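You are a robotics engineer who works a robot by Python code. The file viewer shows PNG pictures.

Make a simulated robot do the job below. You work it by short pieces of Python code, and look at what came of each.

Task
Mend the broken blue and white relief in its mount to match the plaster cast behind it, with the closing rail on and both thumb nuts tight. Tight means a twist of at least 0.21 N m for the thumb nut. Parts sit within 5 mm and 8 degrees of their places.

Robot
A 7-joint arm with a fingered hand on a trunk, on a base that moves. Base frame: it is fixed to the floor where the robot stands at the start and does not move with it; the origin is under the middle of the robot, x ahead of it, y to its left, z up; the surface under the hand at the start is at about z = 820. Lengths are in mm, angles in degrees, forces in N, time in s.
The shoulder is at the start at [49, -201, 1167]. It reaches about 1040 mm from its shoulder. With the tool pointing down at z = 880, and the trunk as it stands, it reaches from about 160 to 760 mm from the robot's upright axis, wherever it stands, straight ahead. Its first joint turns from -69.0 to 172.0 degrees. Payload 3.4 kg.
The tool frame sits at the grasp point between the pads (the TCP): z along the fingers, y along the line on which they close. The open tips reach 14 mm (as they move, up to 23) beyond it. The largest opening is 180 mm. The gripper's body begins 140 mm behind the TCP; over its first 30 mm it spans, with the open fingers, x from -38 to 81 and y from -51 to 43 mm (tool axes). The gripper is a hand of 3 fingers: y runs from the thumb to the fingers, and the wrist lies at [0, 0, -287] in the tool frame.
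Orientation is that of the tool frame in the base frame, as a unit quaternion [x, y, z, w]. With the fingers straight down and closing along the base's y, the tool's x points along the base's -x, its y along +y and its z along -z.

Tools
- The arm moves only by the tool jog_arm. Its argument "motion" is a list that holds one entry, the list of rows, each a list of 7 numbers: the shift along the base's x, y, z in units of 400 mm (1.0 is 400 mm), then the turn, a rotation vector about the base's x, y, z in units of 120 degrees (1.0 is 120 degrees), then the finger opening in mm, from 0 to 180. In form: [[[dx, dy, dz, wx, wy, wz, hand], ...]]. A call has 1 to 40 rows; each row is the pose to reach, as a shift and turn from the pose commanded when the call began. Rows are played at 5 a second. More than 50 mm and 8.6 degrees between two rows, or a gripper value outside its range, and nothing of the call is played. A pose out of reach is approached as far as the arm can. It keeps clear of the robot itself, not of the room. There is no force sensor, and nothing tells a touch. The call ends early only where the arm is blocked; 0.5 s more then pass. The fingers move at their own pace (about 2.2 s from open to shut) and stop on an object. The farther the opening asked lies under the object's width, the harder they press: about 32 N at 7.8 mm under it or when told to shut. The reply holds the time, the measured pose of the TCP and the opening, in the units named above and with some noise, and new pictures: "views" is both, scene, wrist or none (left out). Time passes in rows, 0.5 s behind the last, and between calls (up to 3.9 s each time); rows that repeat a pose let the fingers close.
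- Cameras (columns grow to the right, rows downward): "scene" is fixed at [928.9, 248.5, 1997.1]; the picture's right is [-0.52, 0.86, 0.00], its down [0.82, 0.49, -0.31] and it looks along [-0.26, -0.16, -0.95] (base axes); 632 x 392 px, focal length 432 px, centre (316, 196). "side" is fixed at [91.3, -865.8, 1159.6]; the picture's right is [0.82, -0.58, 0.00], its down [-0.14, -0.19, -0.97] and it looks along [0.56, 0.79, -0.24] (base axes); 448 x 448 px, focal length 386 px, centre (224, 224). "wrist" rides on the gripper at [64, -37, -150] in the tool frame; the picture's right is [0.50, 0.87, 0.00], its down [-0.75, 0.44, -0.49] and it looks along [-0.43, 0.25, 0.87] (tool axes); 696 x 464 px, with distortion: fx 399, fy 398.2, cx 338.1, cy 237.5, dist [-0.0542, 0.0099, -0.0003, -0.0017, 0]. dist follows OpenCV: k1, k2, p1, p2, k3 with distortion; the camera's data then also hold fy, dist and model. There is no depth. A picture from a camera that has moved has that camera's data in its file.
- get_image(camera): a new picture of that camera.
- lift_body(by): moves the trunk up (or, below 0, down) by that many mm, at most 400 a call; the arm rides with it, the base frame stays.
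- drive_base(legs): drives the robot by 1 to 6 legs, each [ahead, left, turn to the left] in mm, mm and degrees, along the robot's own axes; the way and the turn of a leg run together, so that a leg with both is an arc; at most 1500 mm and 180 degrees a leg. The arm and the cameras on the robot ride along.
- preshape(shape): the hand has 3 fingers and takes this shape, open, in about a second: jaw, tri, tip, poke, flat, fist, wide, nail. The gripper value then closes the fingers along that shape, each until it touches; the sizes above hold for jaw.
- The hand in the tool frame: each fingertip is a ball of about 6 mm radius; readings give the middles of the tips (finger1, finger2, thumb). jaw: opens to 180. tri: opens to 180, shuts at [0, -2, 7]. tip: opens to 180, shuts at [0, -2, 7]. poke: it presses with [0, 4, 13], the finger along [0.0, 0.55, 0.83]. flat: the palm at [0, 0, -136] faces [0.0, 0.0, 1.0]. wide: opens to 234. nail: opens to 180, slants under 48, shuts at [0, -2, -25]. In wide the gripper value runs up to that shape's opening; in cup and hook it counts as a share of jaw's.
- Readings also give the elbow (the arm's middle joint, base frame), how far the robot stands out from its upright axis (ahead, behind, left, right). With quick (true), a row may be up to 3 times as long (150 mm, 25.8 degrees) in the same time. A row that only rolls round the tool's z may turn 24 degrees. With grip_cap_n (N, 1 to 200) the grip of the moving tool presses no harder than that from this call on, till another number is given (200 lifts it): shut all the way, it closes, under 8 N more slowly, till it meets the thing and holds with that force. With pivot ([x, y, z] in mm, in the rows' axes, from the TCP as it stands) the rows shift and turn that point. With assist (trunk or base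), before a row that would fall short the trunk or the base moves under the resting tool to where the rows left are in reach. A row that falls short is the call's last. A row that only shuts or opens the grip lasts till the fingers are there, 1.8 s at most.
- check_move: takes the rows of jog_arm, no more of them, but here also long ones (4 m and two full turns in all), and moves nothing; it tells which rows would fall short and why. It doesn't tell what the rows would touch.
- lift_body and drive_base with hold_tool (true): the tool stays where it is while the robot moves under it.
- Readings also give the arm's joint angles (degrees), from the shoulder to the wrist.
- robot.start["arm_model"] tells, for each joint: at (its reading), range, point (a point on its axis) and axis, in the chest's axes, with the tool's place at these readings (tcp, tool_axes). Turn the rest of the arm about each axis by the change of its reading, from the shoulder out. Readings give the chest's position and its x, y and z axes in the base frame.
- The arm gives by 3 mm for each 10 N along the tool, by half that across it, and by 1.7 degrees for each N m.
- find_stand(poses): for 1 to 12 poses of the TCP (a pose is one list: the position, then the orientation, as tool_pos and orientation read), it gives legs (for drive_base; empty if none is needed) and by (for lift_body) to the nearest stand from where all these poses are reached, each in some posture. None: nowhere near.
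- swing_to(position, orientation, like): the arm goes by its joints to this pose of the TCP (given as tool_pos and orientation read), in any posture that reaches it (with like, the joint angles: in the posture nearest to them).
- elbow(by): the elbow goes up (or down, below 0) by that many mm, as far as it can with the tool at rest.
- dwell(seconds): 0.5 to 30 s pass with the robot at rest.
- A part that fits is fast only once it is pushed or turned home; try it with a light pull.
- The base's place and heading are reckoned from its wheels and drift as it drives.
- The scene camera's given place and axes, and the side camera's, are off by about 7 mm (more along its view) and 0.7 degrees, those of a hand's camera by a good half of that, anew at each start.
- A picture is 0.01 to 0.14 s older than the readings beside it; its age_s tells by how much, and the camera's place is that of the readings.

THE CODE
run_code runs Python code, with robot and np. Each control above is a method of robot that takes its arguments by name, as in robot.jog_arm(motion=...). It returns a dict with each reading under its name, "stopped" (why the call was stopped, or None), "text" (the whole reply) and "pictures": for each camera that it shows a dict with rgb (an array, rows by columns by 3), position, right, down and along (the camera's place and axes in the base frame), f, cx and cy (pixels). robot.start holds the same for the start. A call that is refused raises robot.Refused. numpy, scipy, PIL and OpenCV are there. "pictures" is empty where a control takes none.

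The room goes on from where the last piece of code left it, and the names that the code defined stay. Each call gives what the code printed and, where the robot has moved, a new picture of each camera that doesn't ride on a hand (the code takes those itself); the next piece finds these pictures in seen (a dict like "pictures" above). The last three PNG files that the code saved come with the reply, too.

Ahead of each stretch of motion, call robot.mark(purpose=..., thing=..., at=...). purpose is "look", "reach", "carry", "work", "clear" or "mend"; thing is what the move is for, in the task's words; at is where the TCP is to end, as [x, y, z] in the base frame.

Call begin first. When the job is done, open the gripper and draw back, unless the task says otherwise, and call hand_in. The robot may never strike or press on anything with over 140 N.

Request:
begin()

```text
The code runs in /workdir/runs/start0.
time_s: 0.0
tool_pos: [481.8, -206.9, 1109.7]
orientation: [0.0, 1.0, 0.0, 0.0]
width: 180.0
shape: jaw
fingertips: [[83.9, 48.5, 7.0], [-82.6, 48.1, 6.6], [0.5, -95.6, 6.7]]
joint angles: [109.5, 49.6, -73.6, 97.6, -76.5, 115.3, 142.3]
elbow: [310.9, -474.4, 1238.5]
trunk travel left (down, up): [-275.0, 267.0]
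robot x, y, heading: [2.5, 0.7, 0.0]
stands out: [591.0, 255.0, 235.0, 560.0]
chest position: [33.2, -5.2, 1168.5]
chest axes: [[0.9951, 0.0004, -0.0991], [0.0, 1.0, 0.0045], [0.0991, -0.0045, 0.9951]]
at 0 s; pictures: scene, side
```

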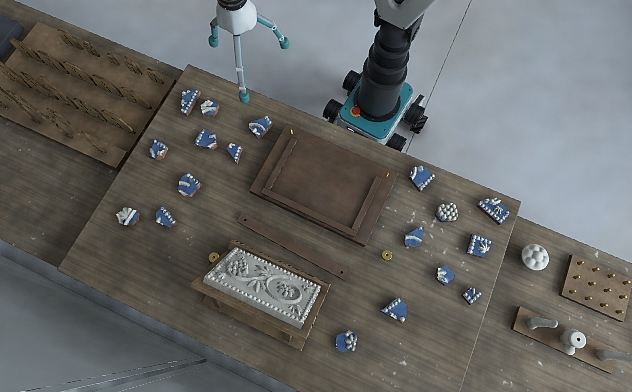

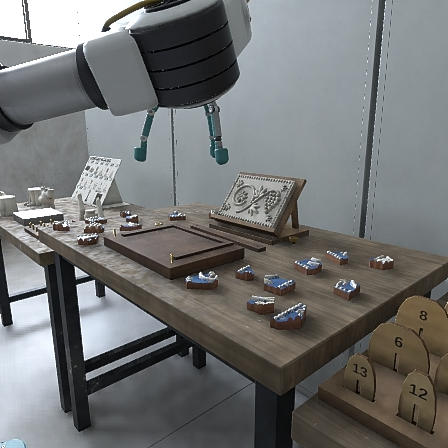

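```python
import numpy as np, cv2, json
from PIL import Image
print({k:v for k,v in robot.start.items() if k not in('pictures','text')})
print(robot.start['text'])
r=robot.get_image(camera='wrist')
print(r.keys()); 
for k,p in r['pictures'].items():
    print(k,{a:b for a,b in p.items() if a!='rgb'})
w0=r['pictures']['wrist']
Image.fromarray(w0['rgb']).resize((1392,928),Image.LANCZOS).save('w0.png')
sc=robot.get_image(camera='scene')['pictures']['scene']
print({a:b for a,b in sc.items() if a!='rgb'})
Image.fromarray(sc['rgb']).resize((632*3,392*3),Image.LANCZOS).save('sc.png')
sd=robot.get_image(camera='side')['pictures']['side']
Image.fromarray(sd['rgb']).resize((448*3,448*3),Image.LANCZOS).save('sd.png')
```

```text
{'stopped': None, 'time_s': 0.0, 'tool_pos': [481.8, -206.9, 1109.7], 'orientation': [0.0, 1.0, 0.0, 0.0], 'width': 180.0, 'shape': 'jaw', 'fingertips': [[83.9, 48.5, 7.0], [-82.6, 48.1, 6.6], [0.5, -95.6, 6.7]], 'joint angles': [109.5, 49.6, -73.6, 97.6, -76.5, 115.3, 142.3], 'elbow': [310.9, -474.4, 1238.5], 'trunk travel left (down, up)': [-275.0, 267.0], 'robot x, y, heading': [2.5, 0.7, 0.0], 'stands out': [591.0, 255.0, 235.0, 560.0], 'chest position': [33.2, -5.2, 1168.5], 'chest axes': [[0.9951, 0.0004, -0.0991], [0.0, 1.0, 0.0045], [0.0991, -0.0045, 0.9951]], 'arm_model': {'at': [109.51, 49.58, -73.65, 97.59, -76.54, 115.28, 142.29], 'range': [[-66.0, 170.0], [-23.0, 147.0], [-147.0, 147.0], [2.0, 144.0], [-164.0, 164.0], [-115.0, 115.0], [-172.0, 172.0]], 'point': [[16.0, -120.8, 0.9], [15.9, -195.7, 1.2], [86.3, -283.5, 26.8], [269.7, -468.3, 103.0], [349.3, -408.2, 166.1], [419.7, -193.9, 275.1], [425.3, -194.4, 220.4]], 'axis': [[-0.0004, -1.0, 0.0045], [0.3371, -0.0044, -0.9414], [0.61, -0.7607, 0.222], [-0.5254, -0.1785, 0.8319], [0.5074, 0.7191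, 0.4748], [-0.7865, 0.6116, -0.0857], [0.1016, -0.0087, -0.9948]], 'slides': [False, False, False, False, False, False, False], 'tcp': [448.9, -196.4, -10.6], 'tool_axes': [[-0.9948, -0.0001, -0.1016], [0.0008, 1.0, -0.0087], [0.1016, -0.0087, -0.9948]]}}
time_s: 0.0
tool_pos: [481.8, -206.9, 1109.7]
orientation: [0.0, 1.0, 0.0, 0.0]
width: 180.0
shape: jaw
fingertips: [[83.9, 48.5, 7.0], [-82.6, 48.1, 6.6], [0.5, -95.6, 6.7]]
joint angles: [109.5, 49.6, -73.6, 97.6, -76.5, 115.3, 142.3]
elbow: [310.9, -474.4, 1238.5]
trunk travel left (down, up): [-275.0, 267.0]
robot x, y, heading: [2.5, 0.7, 0.0]
stands out: [591.0, 255.0, 235.0, 560.0]
chest position: [33.2, -5.2, 1168.5]
chest axes: [[0.9951, 0.0004, -0.0991], [0.0, 1.0, 0.0045], [0.0991, -0.0045, 0.9951]]
dict_keys(['stopped', 'text', 'taken', 'pictures'])
wrist {'position': array([ 418.7, -244.2, 1260.3]), 'right': array([-4.992e-01,  8.665e-01,  8.000e-04]), 'down': array([0.7548, 0.4343, 0.4916]), 'along': array([ 0.4256,  0.246 , -0.8708]), 'f': 399.0, 'cx': 338.1, 'cy': 237.5, 'fy': 398.2, 'dist': array([-0.0542,  0.0099, -0.0003, -0.0017,  0.    ]), 'model': 'radial', 'age_s': 0.04}
{'position': array([ 928.9,  248.5, 1997.1]), 'right': array([-0.5167,  0.8562,  0.    ]), 'down': array([ 0.8151,  0.4919, -0.3061]), 'along': array([-0.2621, -0.1581, -0.952 ]), 'f': 432.4, 'cx': 316.0, 'cy': 196.0, 'age_s': 0.037}
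at 0 s; pictures: w0.png, sc.png, sd.png
```

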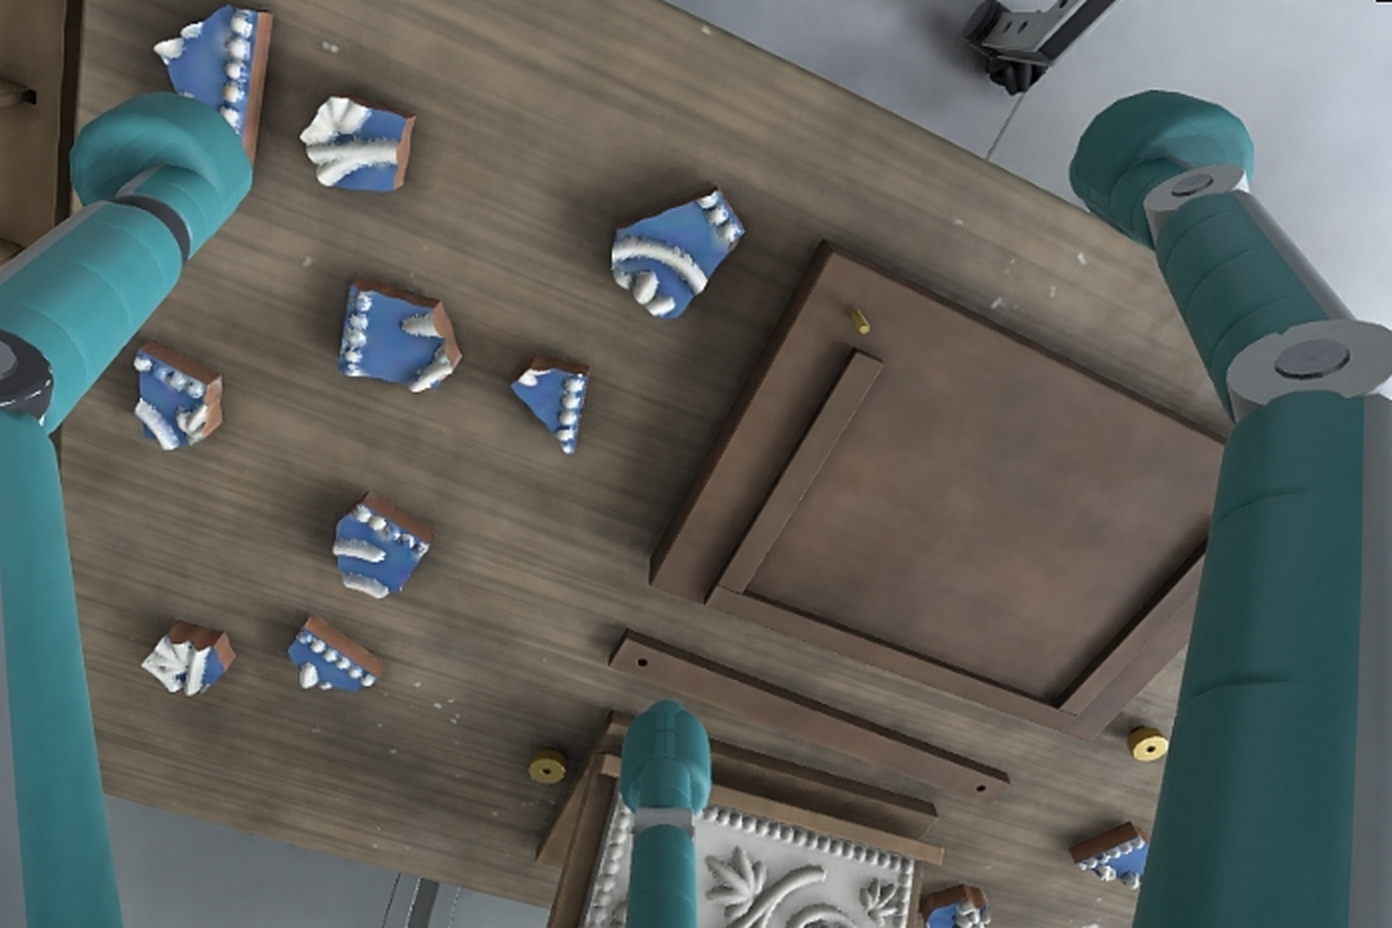

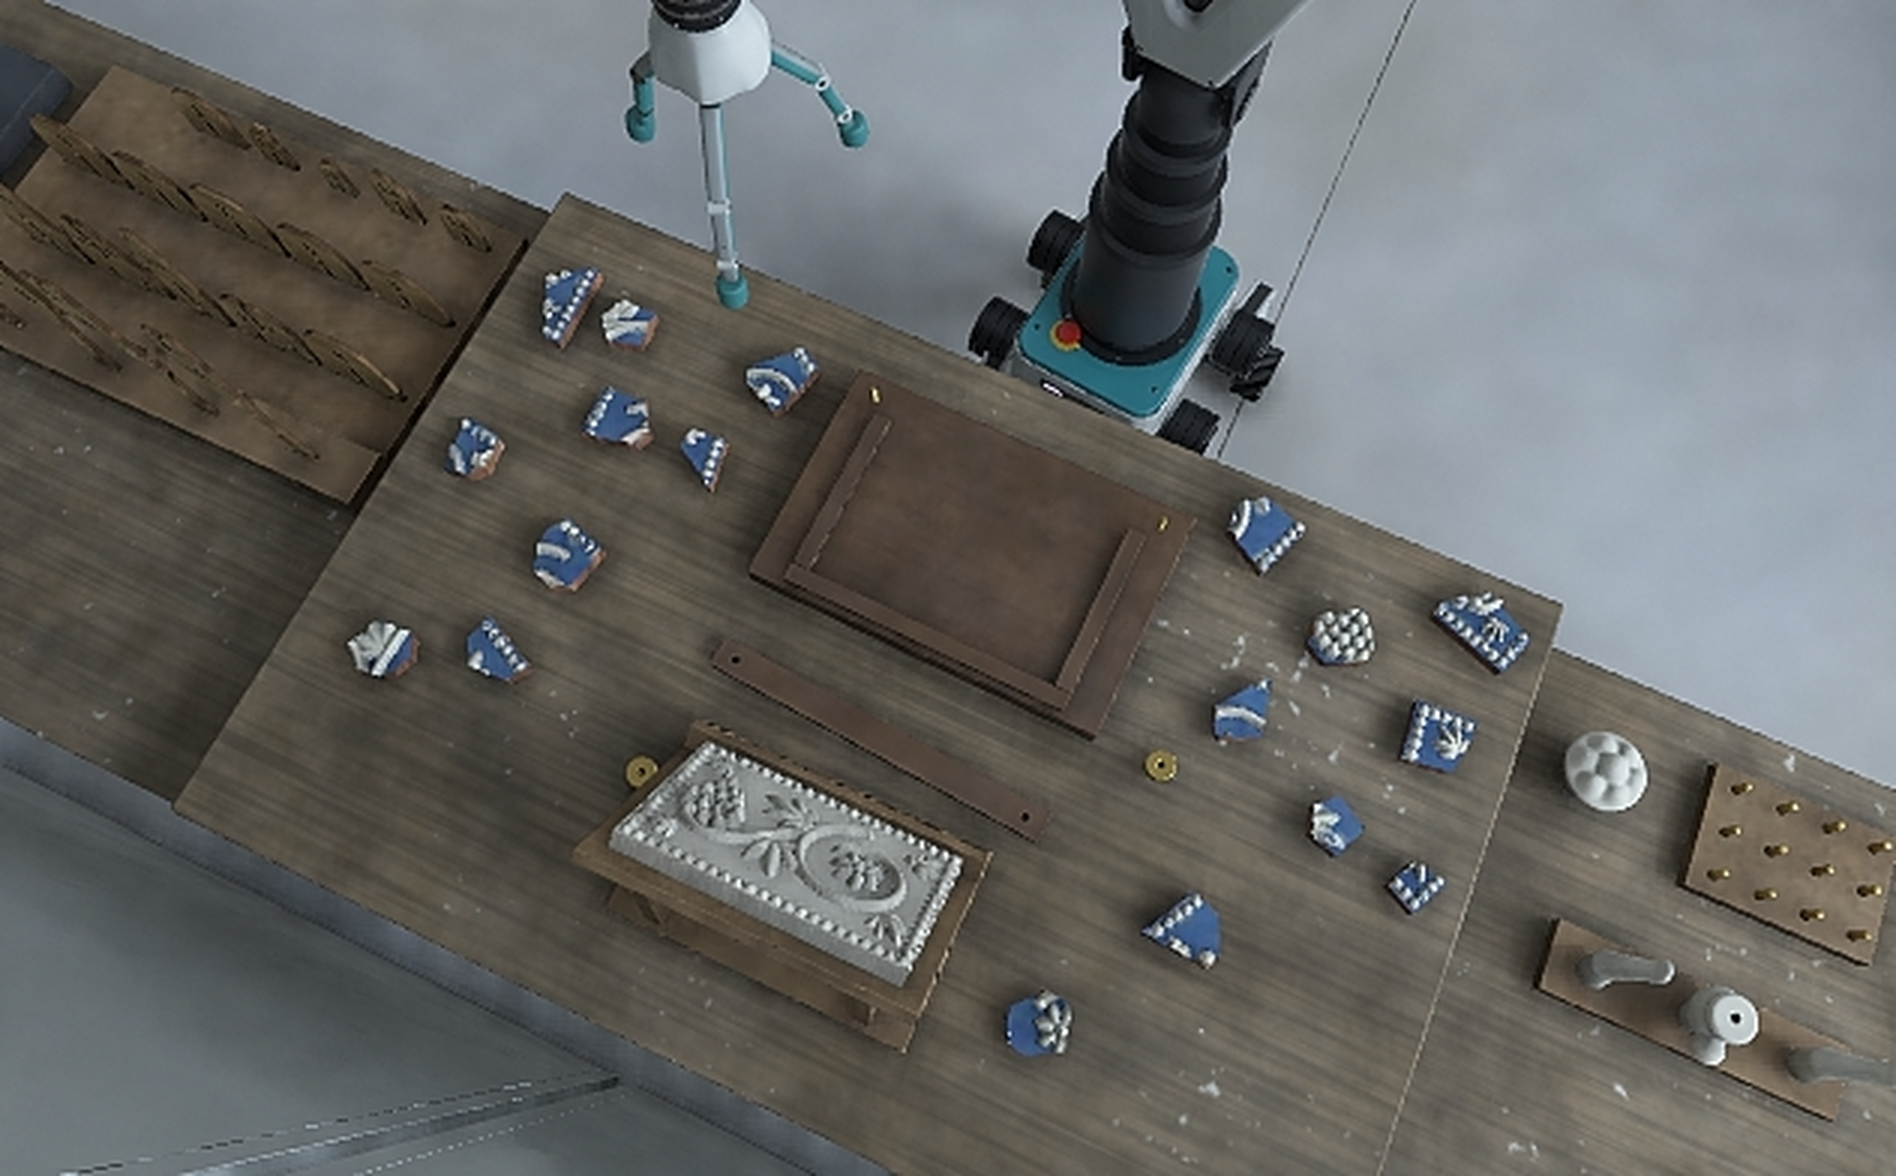

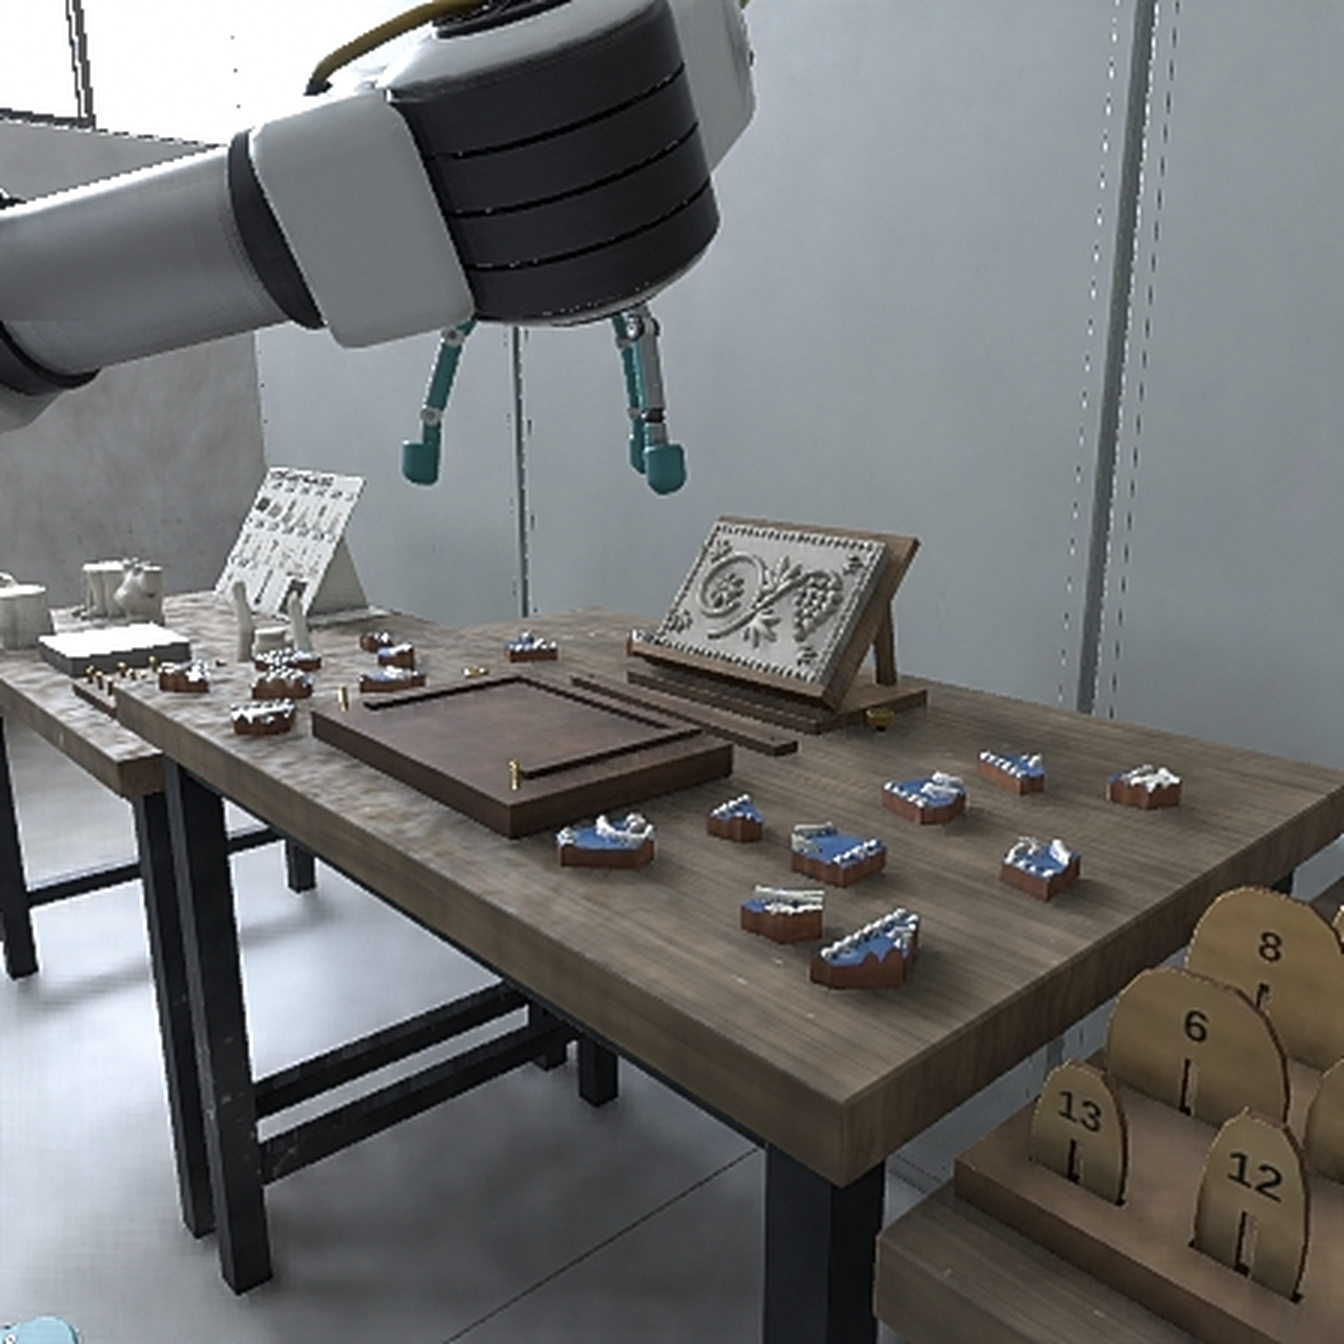

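```python
from scipy.spatial.transform import Rotation as Rot
def grab(cam,n=6):
    ims=[];p=None;ps=[]
    for i in range(n):
        p=robot.get_image(camera=cam)['pictures'][cam]; ims.append(p['rgb'].astype(np.float32)); ps.append(p)
    p=dict(p); p['rgb']=np.mean(ims,0)
    for k in('position','right','down','along'): p[k]=np.mean([q[k] for q in ps],0)
    p['sd']=np.std(ims,0).mean(); p['psd']=np.std([q['position'] for q in ps],0)
    return p
def proj(p,X):
    X=np.asarray(X,float); d=X-p['position']
    z=d@p['along']; x=d@p['right']/z; y=d@p['down']/z
    if 'dist' in p and p['dist'] is not None:
        k1,k2,p1,p2,k3=p['dist']; r2=x*x+y*y; rad=1+k1*r2+k2*r2*r2+k3*r2**3
        x,y=x*rad+2*p1*x*y+p2*(r2+2*x*x), y*rad+p1*(r2+2*y*y)+2*p2*x*y
    return np.stack([p['f']*x+p['cx'],p.get('fy',p['f'])*y+p['cy']],-1)
def ray(p,uv):
    uv=np.asarray(uv,float); sh=uv.shape[:-1]; u=uv.reshape(-1,1,2)
    K=np.array([[p['f'],0,p['cx']],[0,p.get('fy',p['f']),p['cy']],[0,0,1]])
    n=cv2.undistortPoints(u,K,np.array(p.get('dist',np.zeros(5)),float)).reshape(sh+(2,))
    return n[...,:1]*p['right']+n[...,1:]*p['down']+p['along']
def hit(p,uv,z):
    d=ray(p,uv); t=(z-p['position'][2])/d[...,2]
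    return p['position']+d*t[...,None]
def ortho(p,x0,x1,y0,y1,z,s):
    # picture up = +x, picture right = -y ; s px/mm
    xs=x1-(np.arange(int((x1-x0)*s))+.5)/s; ys=y1-(np.arange(int((y1-y0)*s))+.5)/s
    Y,X=np.meshgrid(ys,xs); P=np.stack([X,Y,np.full_like(X,z)],-1)
    uv=proj(p,P).astype(np.float32)
    return cv2.remap(p['rgb'].astype(np.float32),uv[...,0],uv[...,1],cv2.INTER_CUBIC)
def grid(im,x0,x1,y0,y1,s,step=50,col=(255,255,0)):
    im=np.clip(im,0,255).astype(np.uint8).copy(); ov=im.copy()
    for x in range(int(np.ceil(x0/step))*step,int(x1)+1,step):
        r=int((x1-x)*s); cv2.line(ov,(0,r),(im.shape[1],r),col,1); cv2.putText(im,str(x),(2,r-2),0,.45,col,1);cv2.putText(ov,str(x),(2,r-2),0,.45,col,1)
    for y in range(int(np.ceil(y0/step))*step,int(y1)+1,step):
        c=int((y1-y)*s); cv2.line(ov,(c,0),(c,im.shape[0]),col,1); cv2.putText(im,str(y),(c+2,12),0,.45,col,1);cv2.putText(ov,str(y),(c+2,12),0,.45,col,1)
    return cv2.addWeighted(im,.7,ov,.3,0)
def save(im,n): Image.fromarray(np.clip(im,0,255).astype(np.uint8)).save(n)
SC=grab('scene',16); SD=grab('side',16); W0=grab('wrist',16)
print(SC['sd'],SD['sd'],W0['sd'],W0['psd'])
b=(250,950,-560,560)
save(grid(ortho(SC,*b,838,1.6),*b,1.6),'o1.png')
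b=(250,850,-560,250)
save(grid(ortho(W0,*b,838,2),*b,2),'o2.png')
save(cv2.resize(SD['rgb'][160:260,195:320],None,fx=10,fy=10,interpolation=cv2.INTER_CUBIC),'o3.png')
```

```text
0.72897696 0.7463334 4.6650605 [1.13686838e-13 5.68434189e-14 2.27373675e-13]
at 0 s; pictures: o1.png, o2.png, o3.png
```

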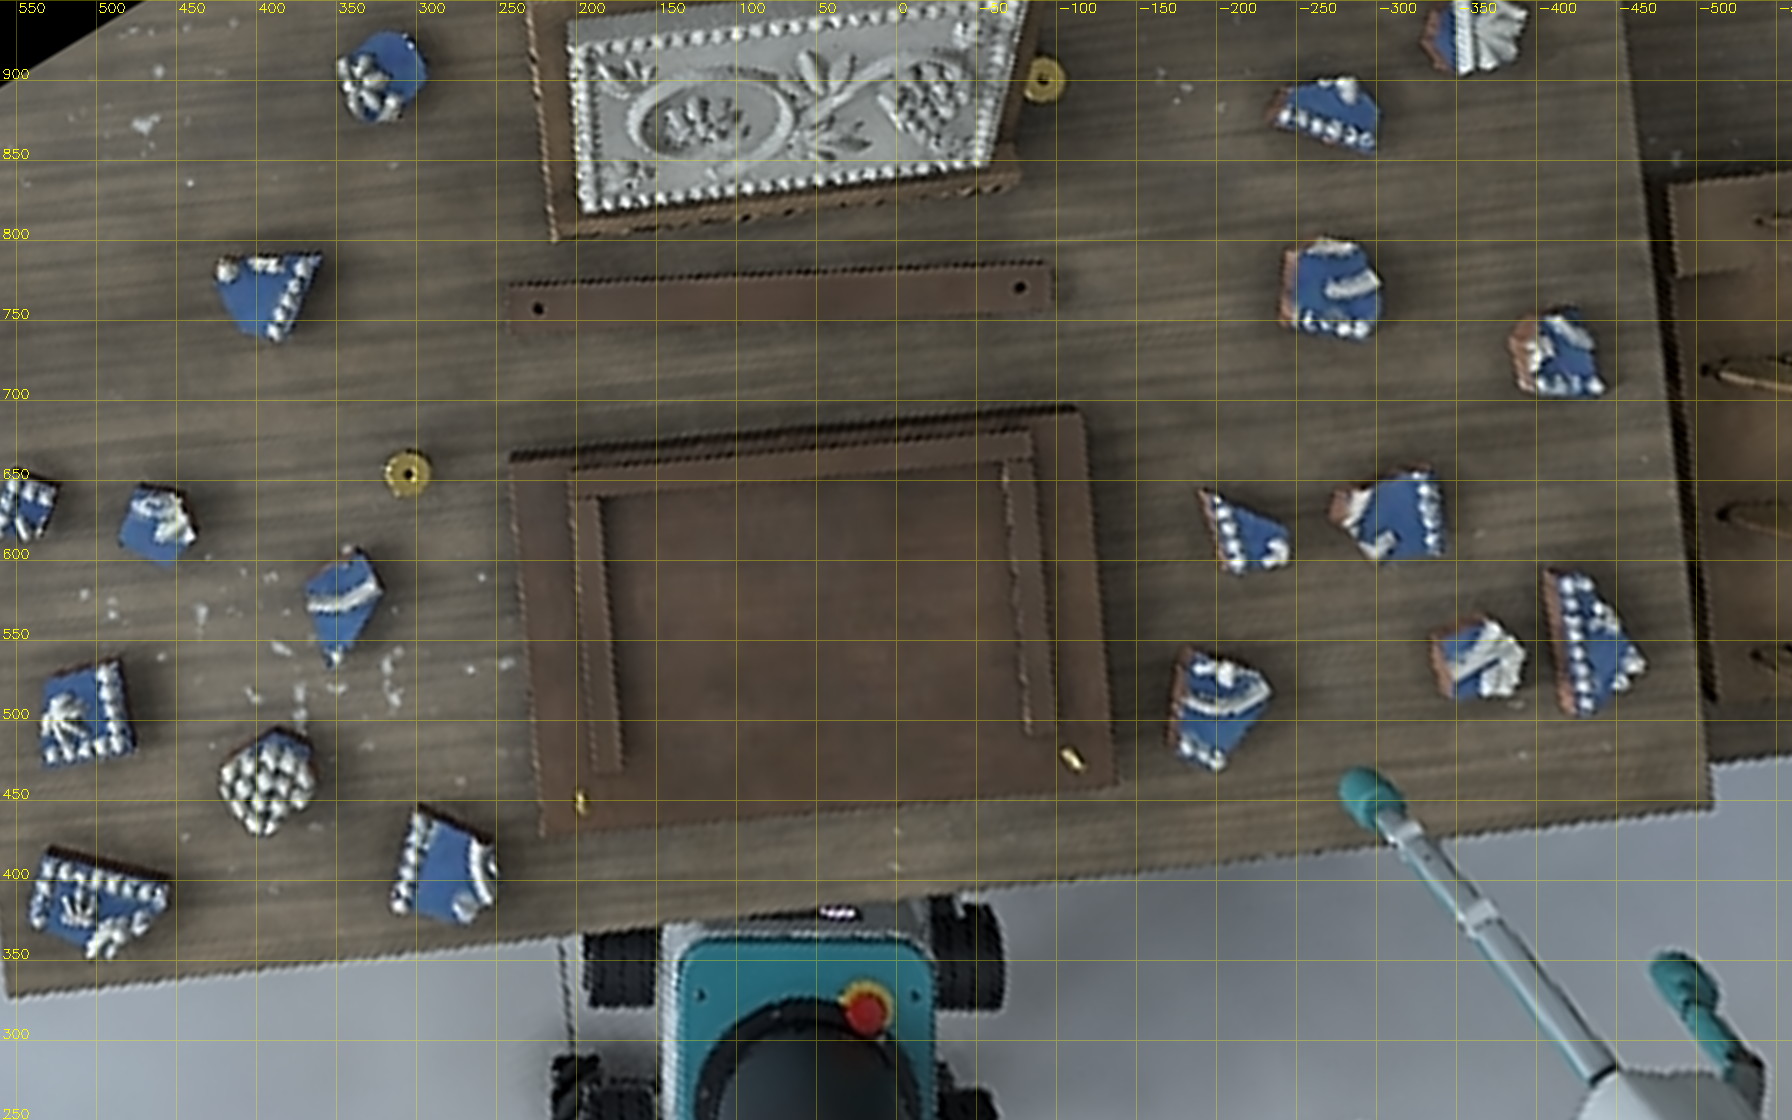

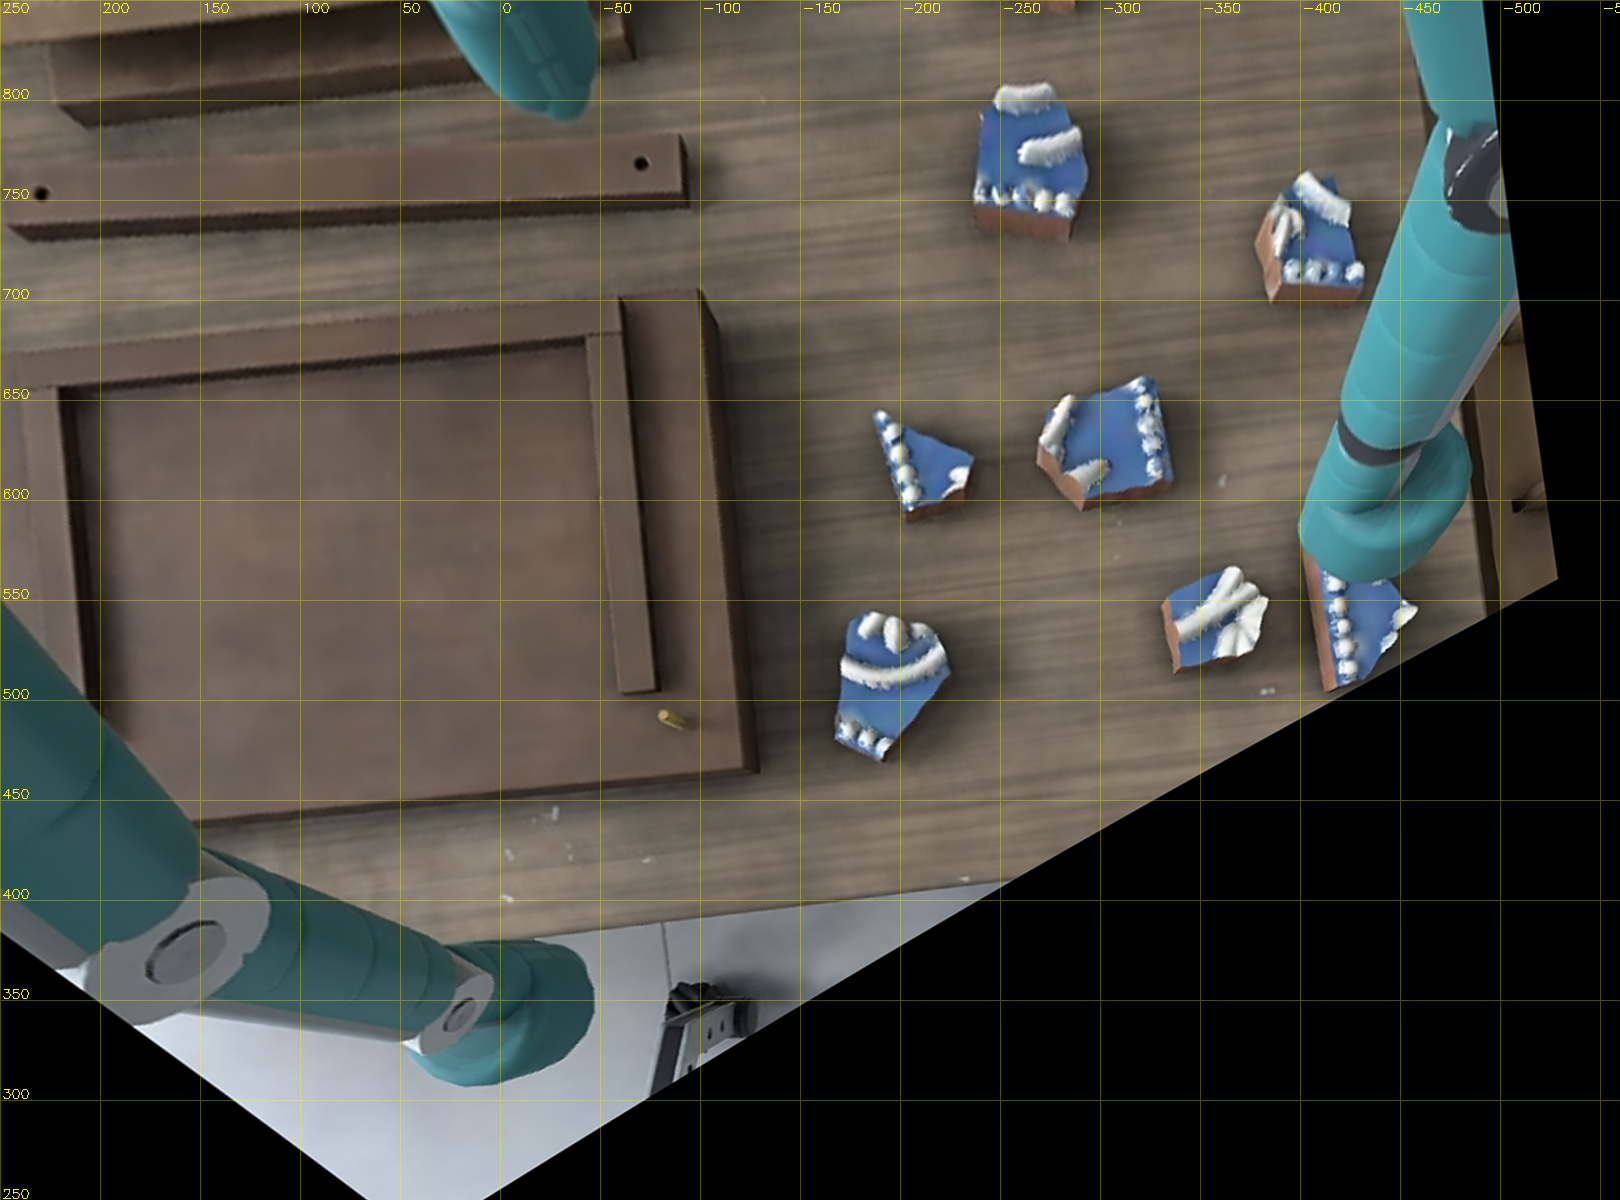

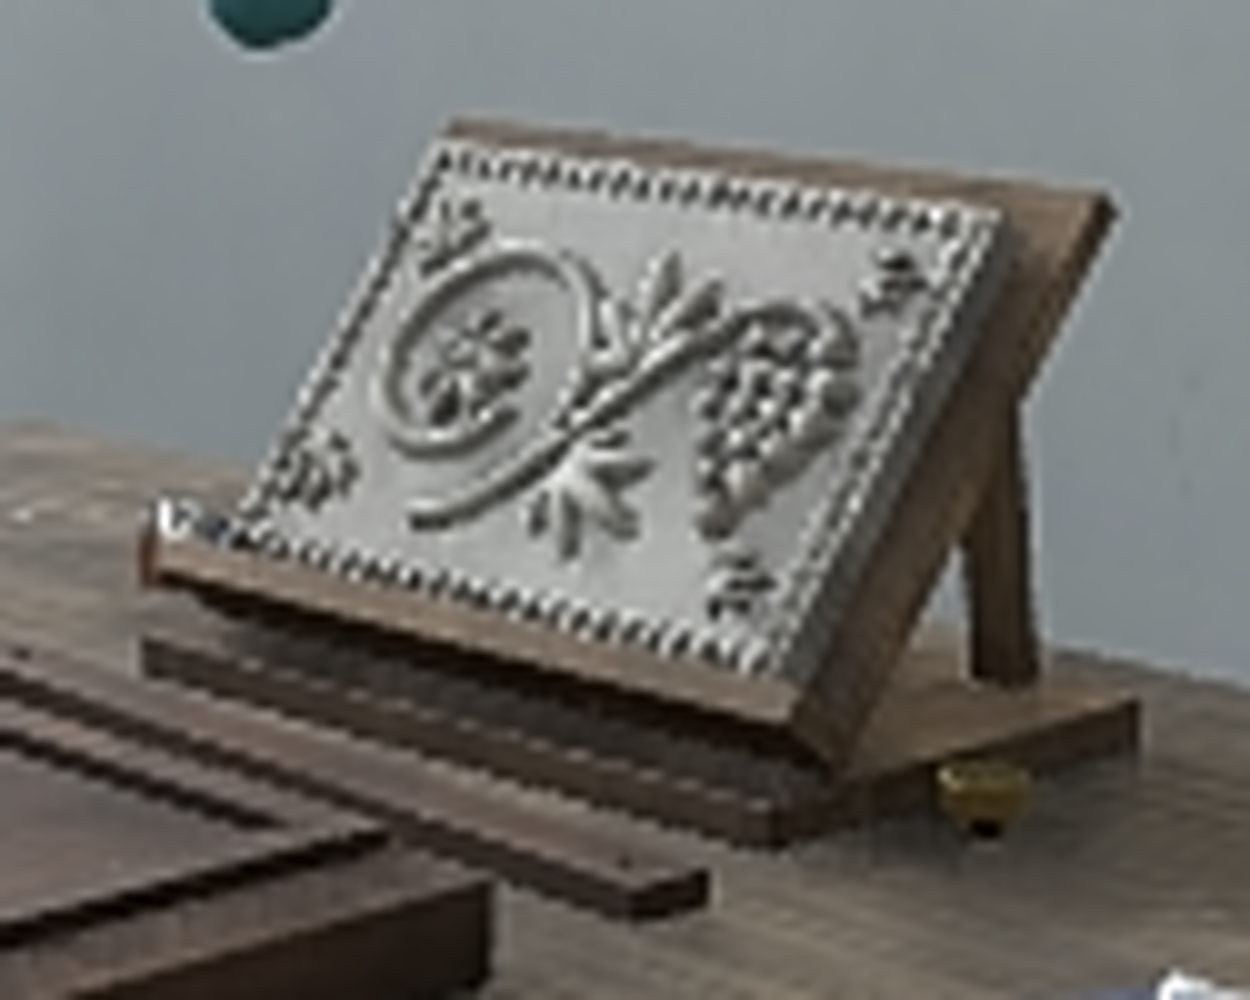

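```python
rough={'A':(550,-432),'B':(537,-365),'C':(510,-197),'D':(628,-305),'E':(612,-213),'F':(730,-408),'G':(772,-268),'H':(880,-268),'I':(930,-365),
'J':(408,283),'K':(460,392),'L':(385,500),'M':(503,505),'N':(572,347),'O':(622,462),'P':(630,545),'Q':(768,392),'R':(900,322)}
def qdown(yaw):
    return (Rot.from_euler('z',yaw,degrees=True)*Rot.from_quat([0,1,0,0])).as_quat()
for k,(x,y) in rough.items():
    r=robot.find_stand(poses=[[x,y,840]+list(qdown(0))])
    print(k,{a:b for a,b in r.items() if a not in('pictures','text')})
print(r['text'])
for ks in ['ABIHRQPL','ABFGQPL','AIHRQ','IHR']:
    r=robot.find_stand(poses=[[*rough[k],840]+list(qdown(0)) for k in ks]+[[560,50,870]+list(qdown(0))])
    print(ks,r['text'])
save(cv2.resize(SD['rgb'][90:175,125:240],None,fx=10,fy=10,interpolation=cv2.INTER_CUBIC),'o3.png')
save(cv2.resize(W0['rgb'],None,fx=2.5,fy=2.5,interpolation=cv2.INTER_CUBIC),'o2.png')
```

```text
A {'stopped': None, 'legs': [], 'by': 0.0}
B {'stopped': None, 'legs': [], 'by': 0.0}
C {'stopped': None, 'legs': [], 'by': 0.0}
D {'stopped': None, 'legs': [], 'by': 0.0}
E {'stopped': None, 'legs': [], 'by': 0.0}
F {'stopped': None, 'legs': [[75.0, 0.0, 0.0]], 'by': -100.0}
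G {'stopped': None, 'legs': [[150.0, 0.0, 0.0]], 'by': 0.0}
H {'stopped': None, 'legs': [[225.0, -75.0, 0.0]], 'by': 0.0}
I {'stopped': None, 'legs': [[300.0, -75.0, 0.0]], 'by': 0.0}
J {'stopped': None, 'legs': [], 'by': 0.0}
K {'stopped': None, 'legs': [[75.0, 75.0, 0.0]], 'by': -100.0}
L {'stopped': None, 'legs': [[0.0, 225.0, 0.0]], 'by': 0.0}
M {'stopped': None, 'legs': [[150.0, 225.0, 0.0]], 'by': 0.0}
N {'stopped': None, 'legs': [[75.0, 150.0, 0.0]], 'by': 0.0}
O {'stopped': None, 'legs': [[225.0, 225.0, 0.0]], 'by': 0.0}
P {'stopped': None, 'legs': [[150.0, 225.0, 0.0], [0.0, 0.0, 15.0]], 'by': -100.0}
Q {'stopped': None, 'legs': [[225.0, 225.0, 0.0]], 'by': -100.0}
R {'stopped': None, 'legs': [[225.0, 150.0, 0.0], [0.0, 0.0, 15.0]], 'by': -200.0}
legs: [[225.0, 150.0, 0.0], [0.0, 0.0, 15.0]]
by: -200.0
ABIHRQPL legs: [[225.0, 150.0, 0.0], [0.0, 0.0, 15.0]]
by: -200.0
ABFGQPL legs: [[225.0, 225.0, 0.0]]
by: -200.0
AIHRQ legs: [[225.0, 150.0, 0.0], [0.0, 0.0, 15.0]]
by: -200.0
IHR legs: [[225.0, 75.0, 0.0], [0.0, 0.0, 15.0]]
by: -200.0
at 0 s; pictures: scene, side, o3.png, o2.png
```

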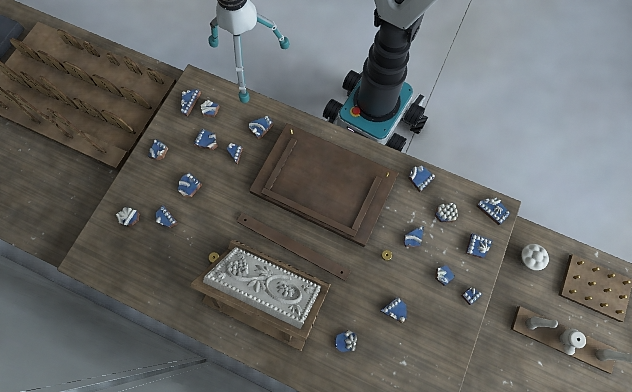

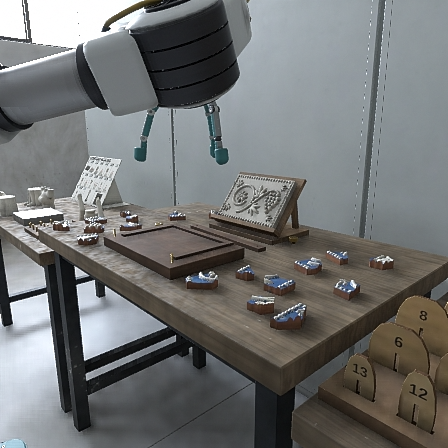

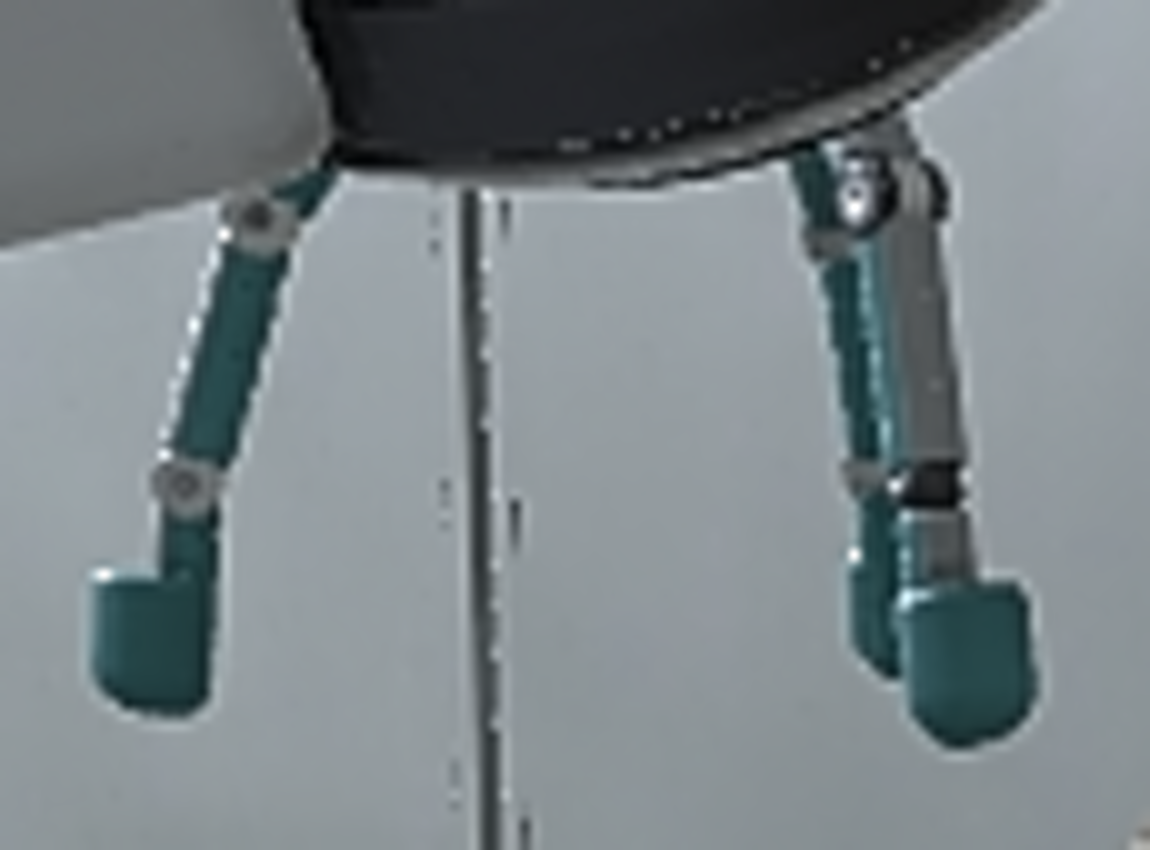

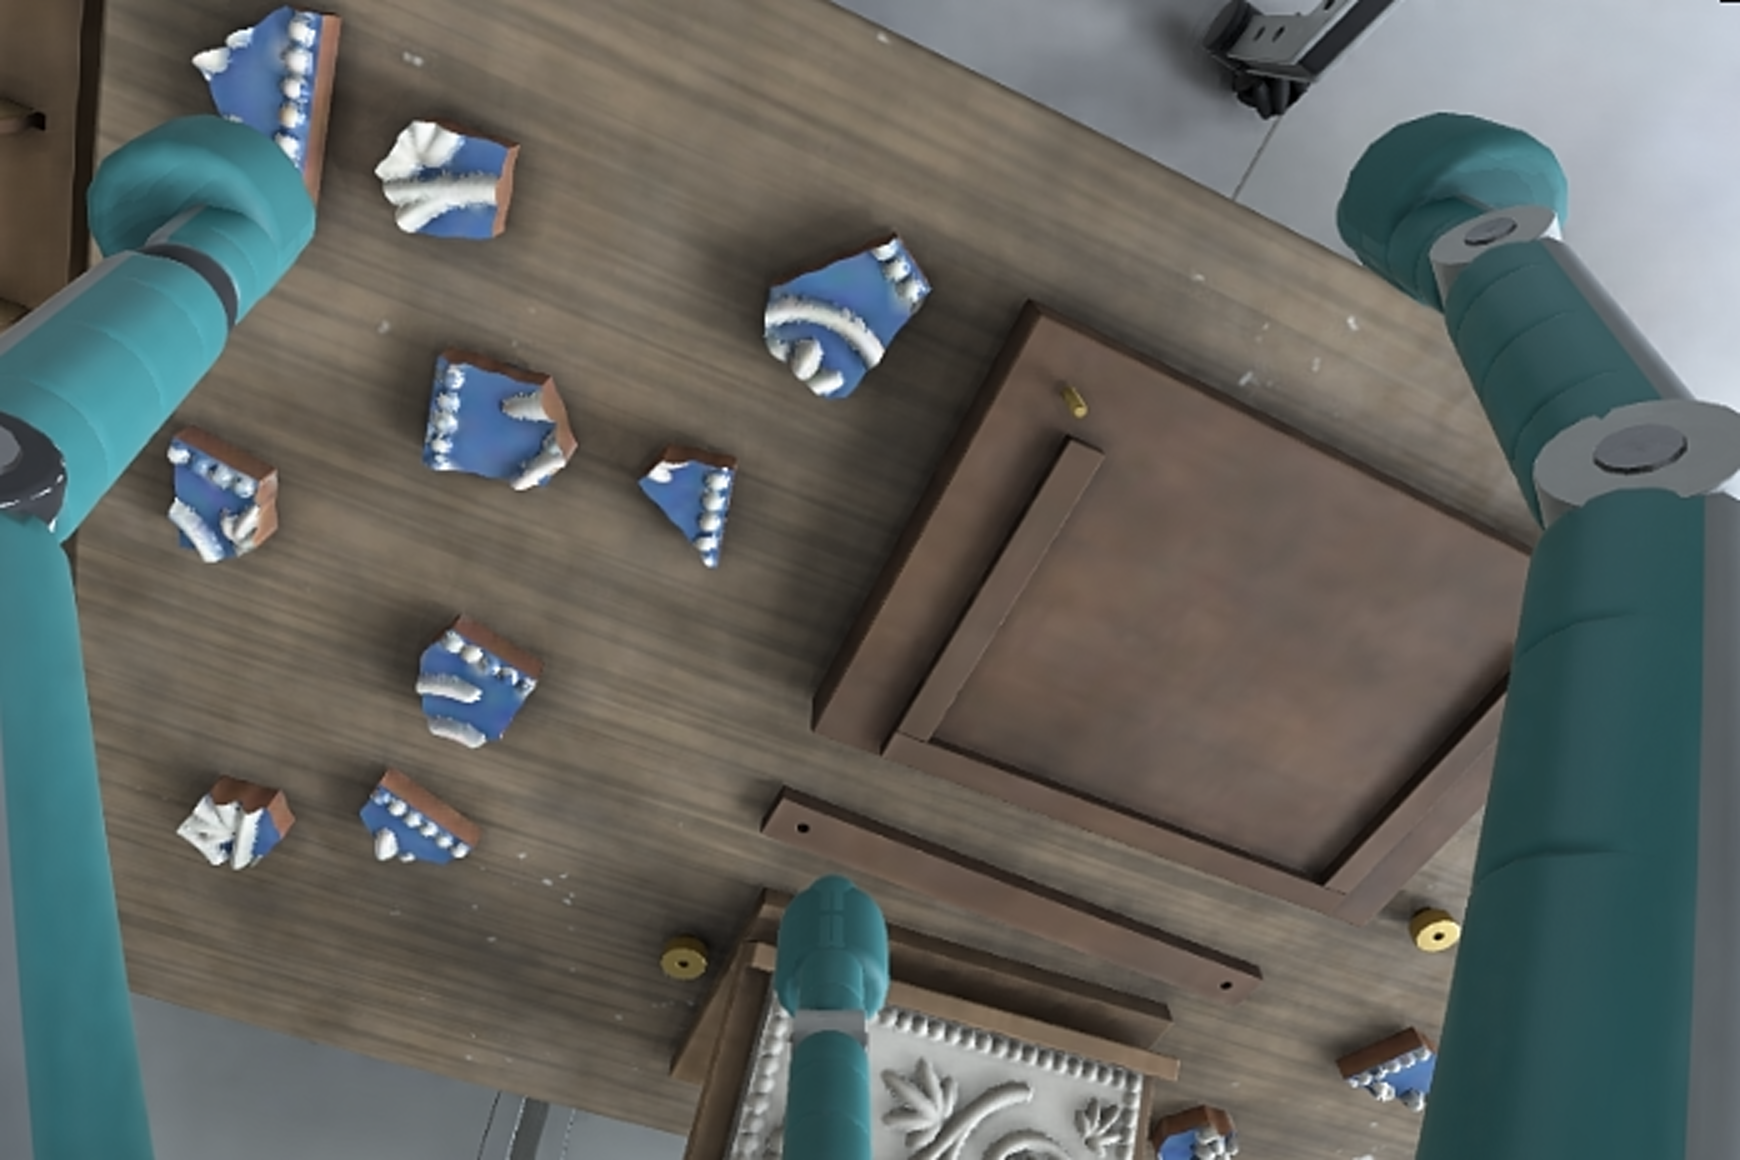

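```python
im=cv2.resize(SC['rgb'][0:170,300:460],None,fx=7,fy=7,interpolation=cv2.INTER_CUBIC).clip(0,255).astype(np.uint8).copy()
for z in range(100,1200,100):
    u=(proj(SC,[2,0,z])-[300,0]+.5)*7
    cv2.circle(im,tuple(u.astype(int)),3,(255,255,0),-1); cv2.putText(im,str(z),tuple((u+[6,0]).astype(int)),0,.5,(255,255,0),1)
for z,rr in((820,100),(500,100)):
    pts=np.array([[2+rr*np.cos(a),rr*np.sin(a),z] for a in np.linspace(0,6.3,60)])
    cv2.polylines(im,[((proj(SC,pts)-[300,0]+.5)*7).astype(np.int32)],True,(255,0,0),1)
save(im,'o1.png')
T0=np.array(robot.start['tool_pos']); R0=Rot.from_quat(robot.start['orientation'])
tips=T0+R0.apply(np.array(robot.start['fingertips']))
im=cv2.resize(SD['rgb'][90:175,125:240],None,fx=10,fy=10,interpolation=cv2.INTER_CUBIC).clip(0,255).astype(np.uint8).copy()
for t in tips:
    u=(proj(SD,t)-[125,90]+.5)*10; cv2.circle(im,tuple(u.astype(int)),int(6*386/700*10),(255,255,0),1)
save(im,'o2.png')
im=cv2.resize(W0['rgb'],None,fx=2.5,fy=2.5,interpolation=cv2.INTER_CUBIC).clip(0,255).astype(np.uint8).copy()
for t in tips:
    for dz in (0,):
        pts=np.array([t+[6*np.cos(a),6*np.sin(a),dz] for a in np.linspace(0,6.3,30)])
        cv2.polylines(im,[((proj(W0,pts)+.5)*2.5).astype(np.int32)],True,(255,255,0),1)
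    pts=np.array([t+[0,0,dz] for dz in (-7,0,7,14,21)])
    for q in (proj(W0,pts)+.5)*2.5: cv2.circle(im,tuple(q.astype(int)),2,(255,0,0),-1)
save(im,'o3.png')
```

```text
at 0 s; pictures: o1.png, o2.png, o3.png
```

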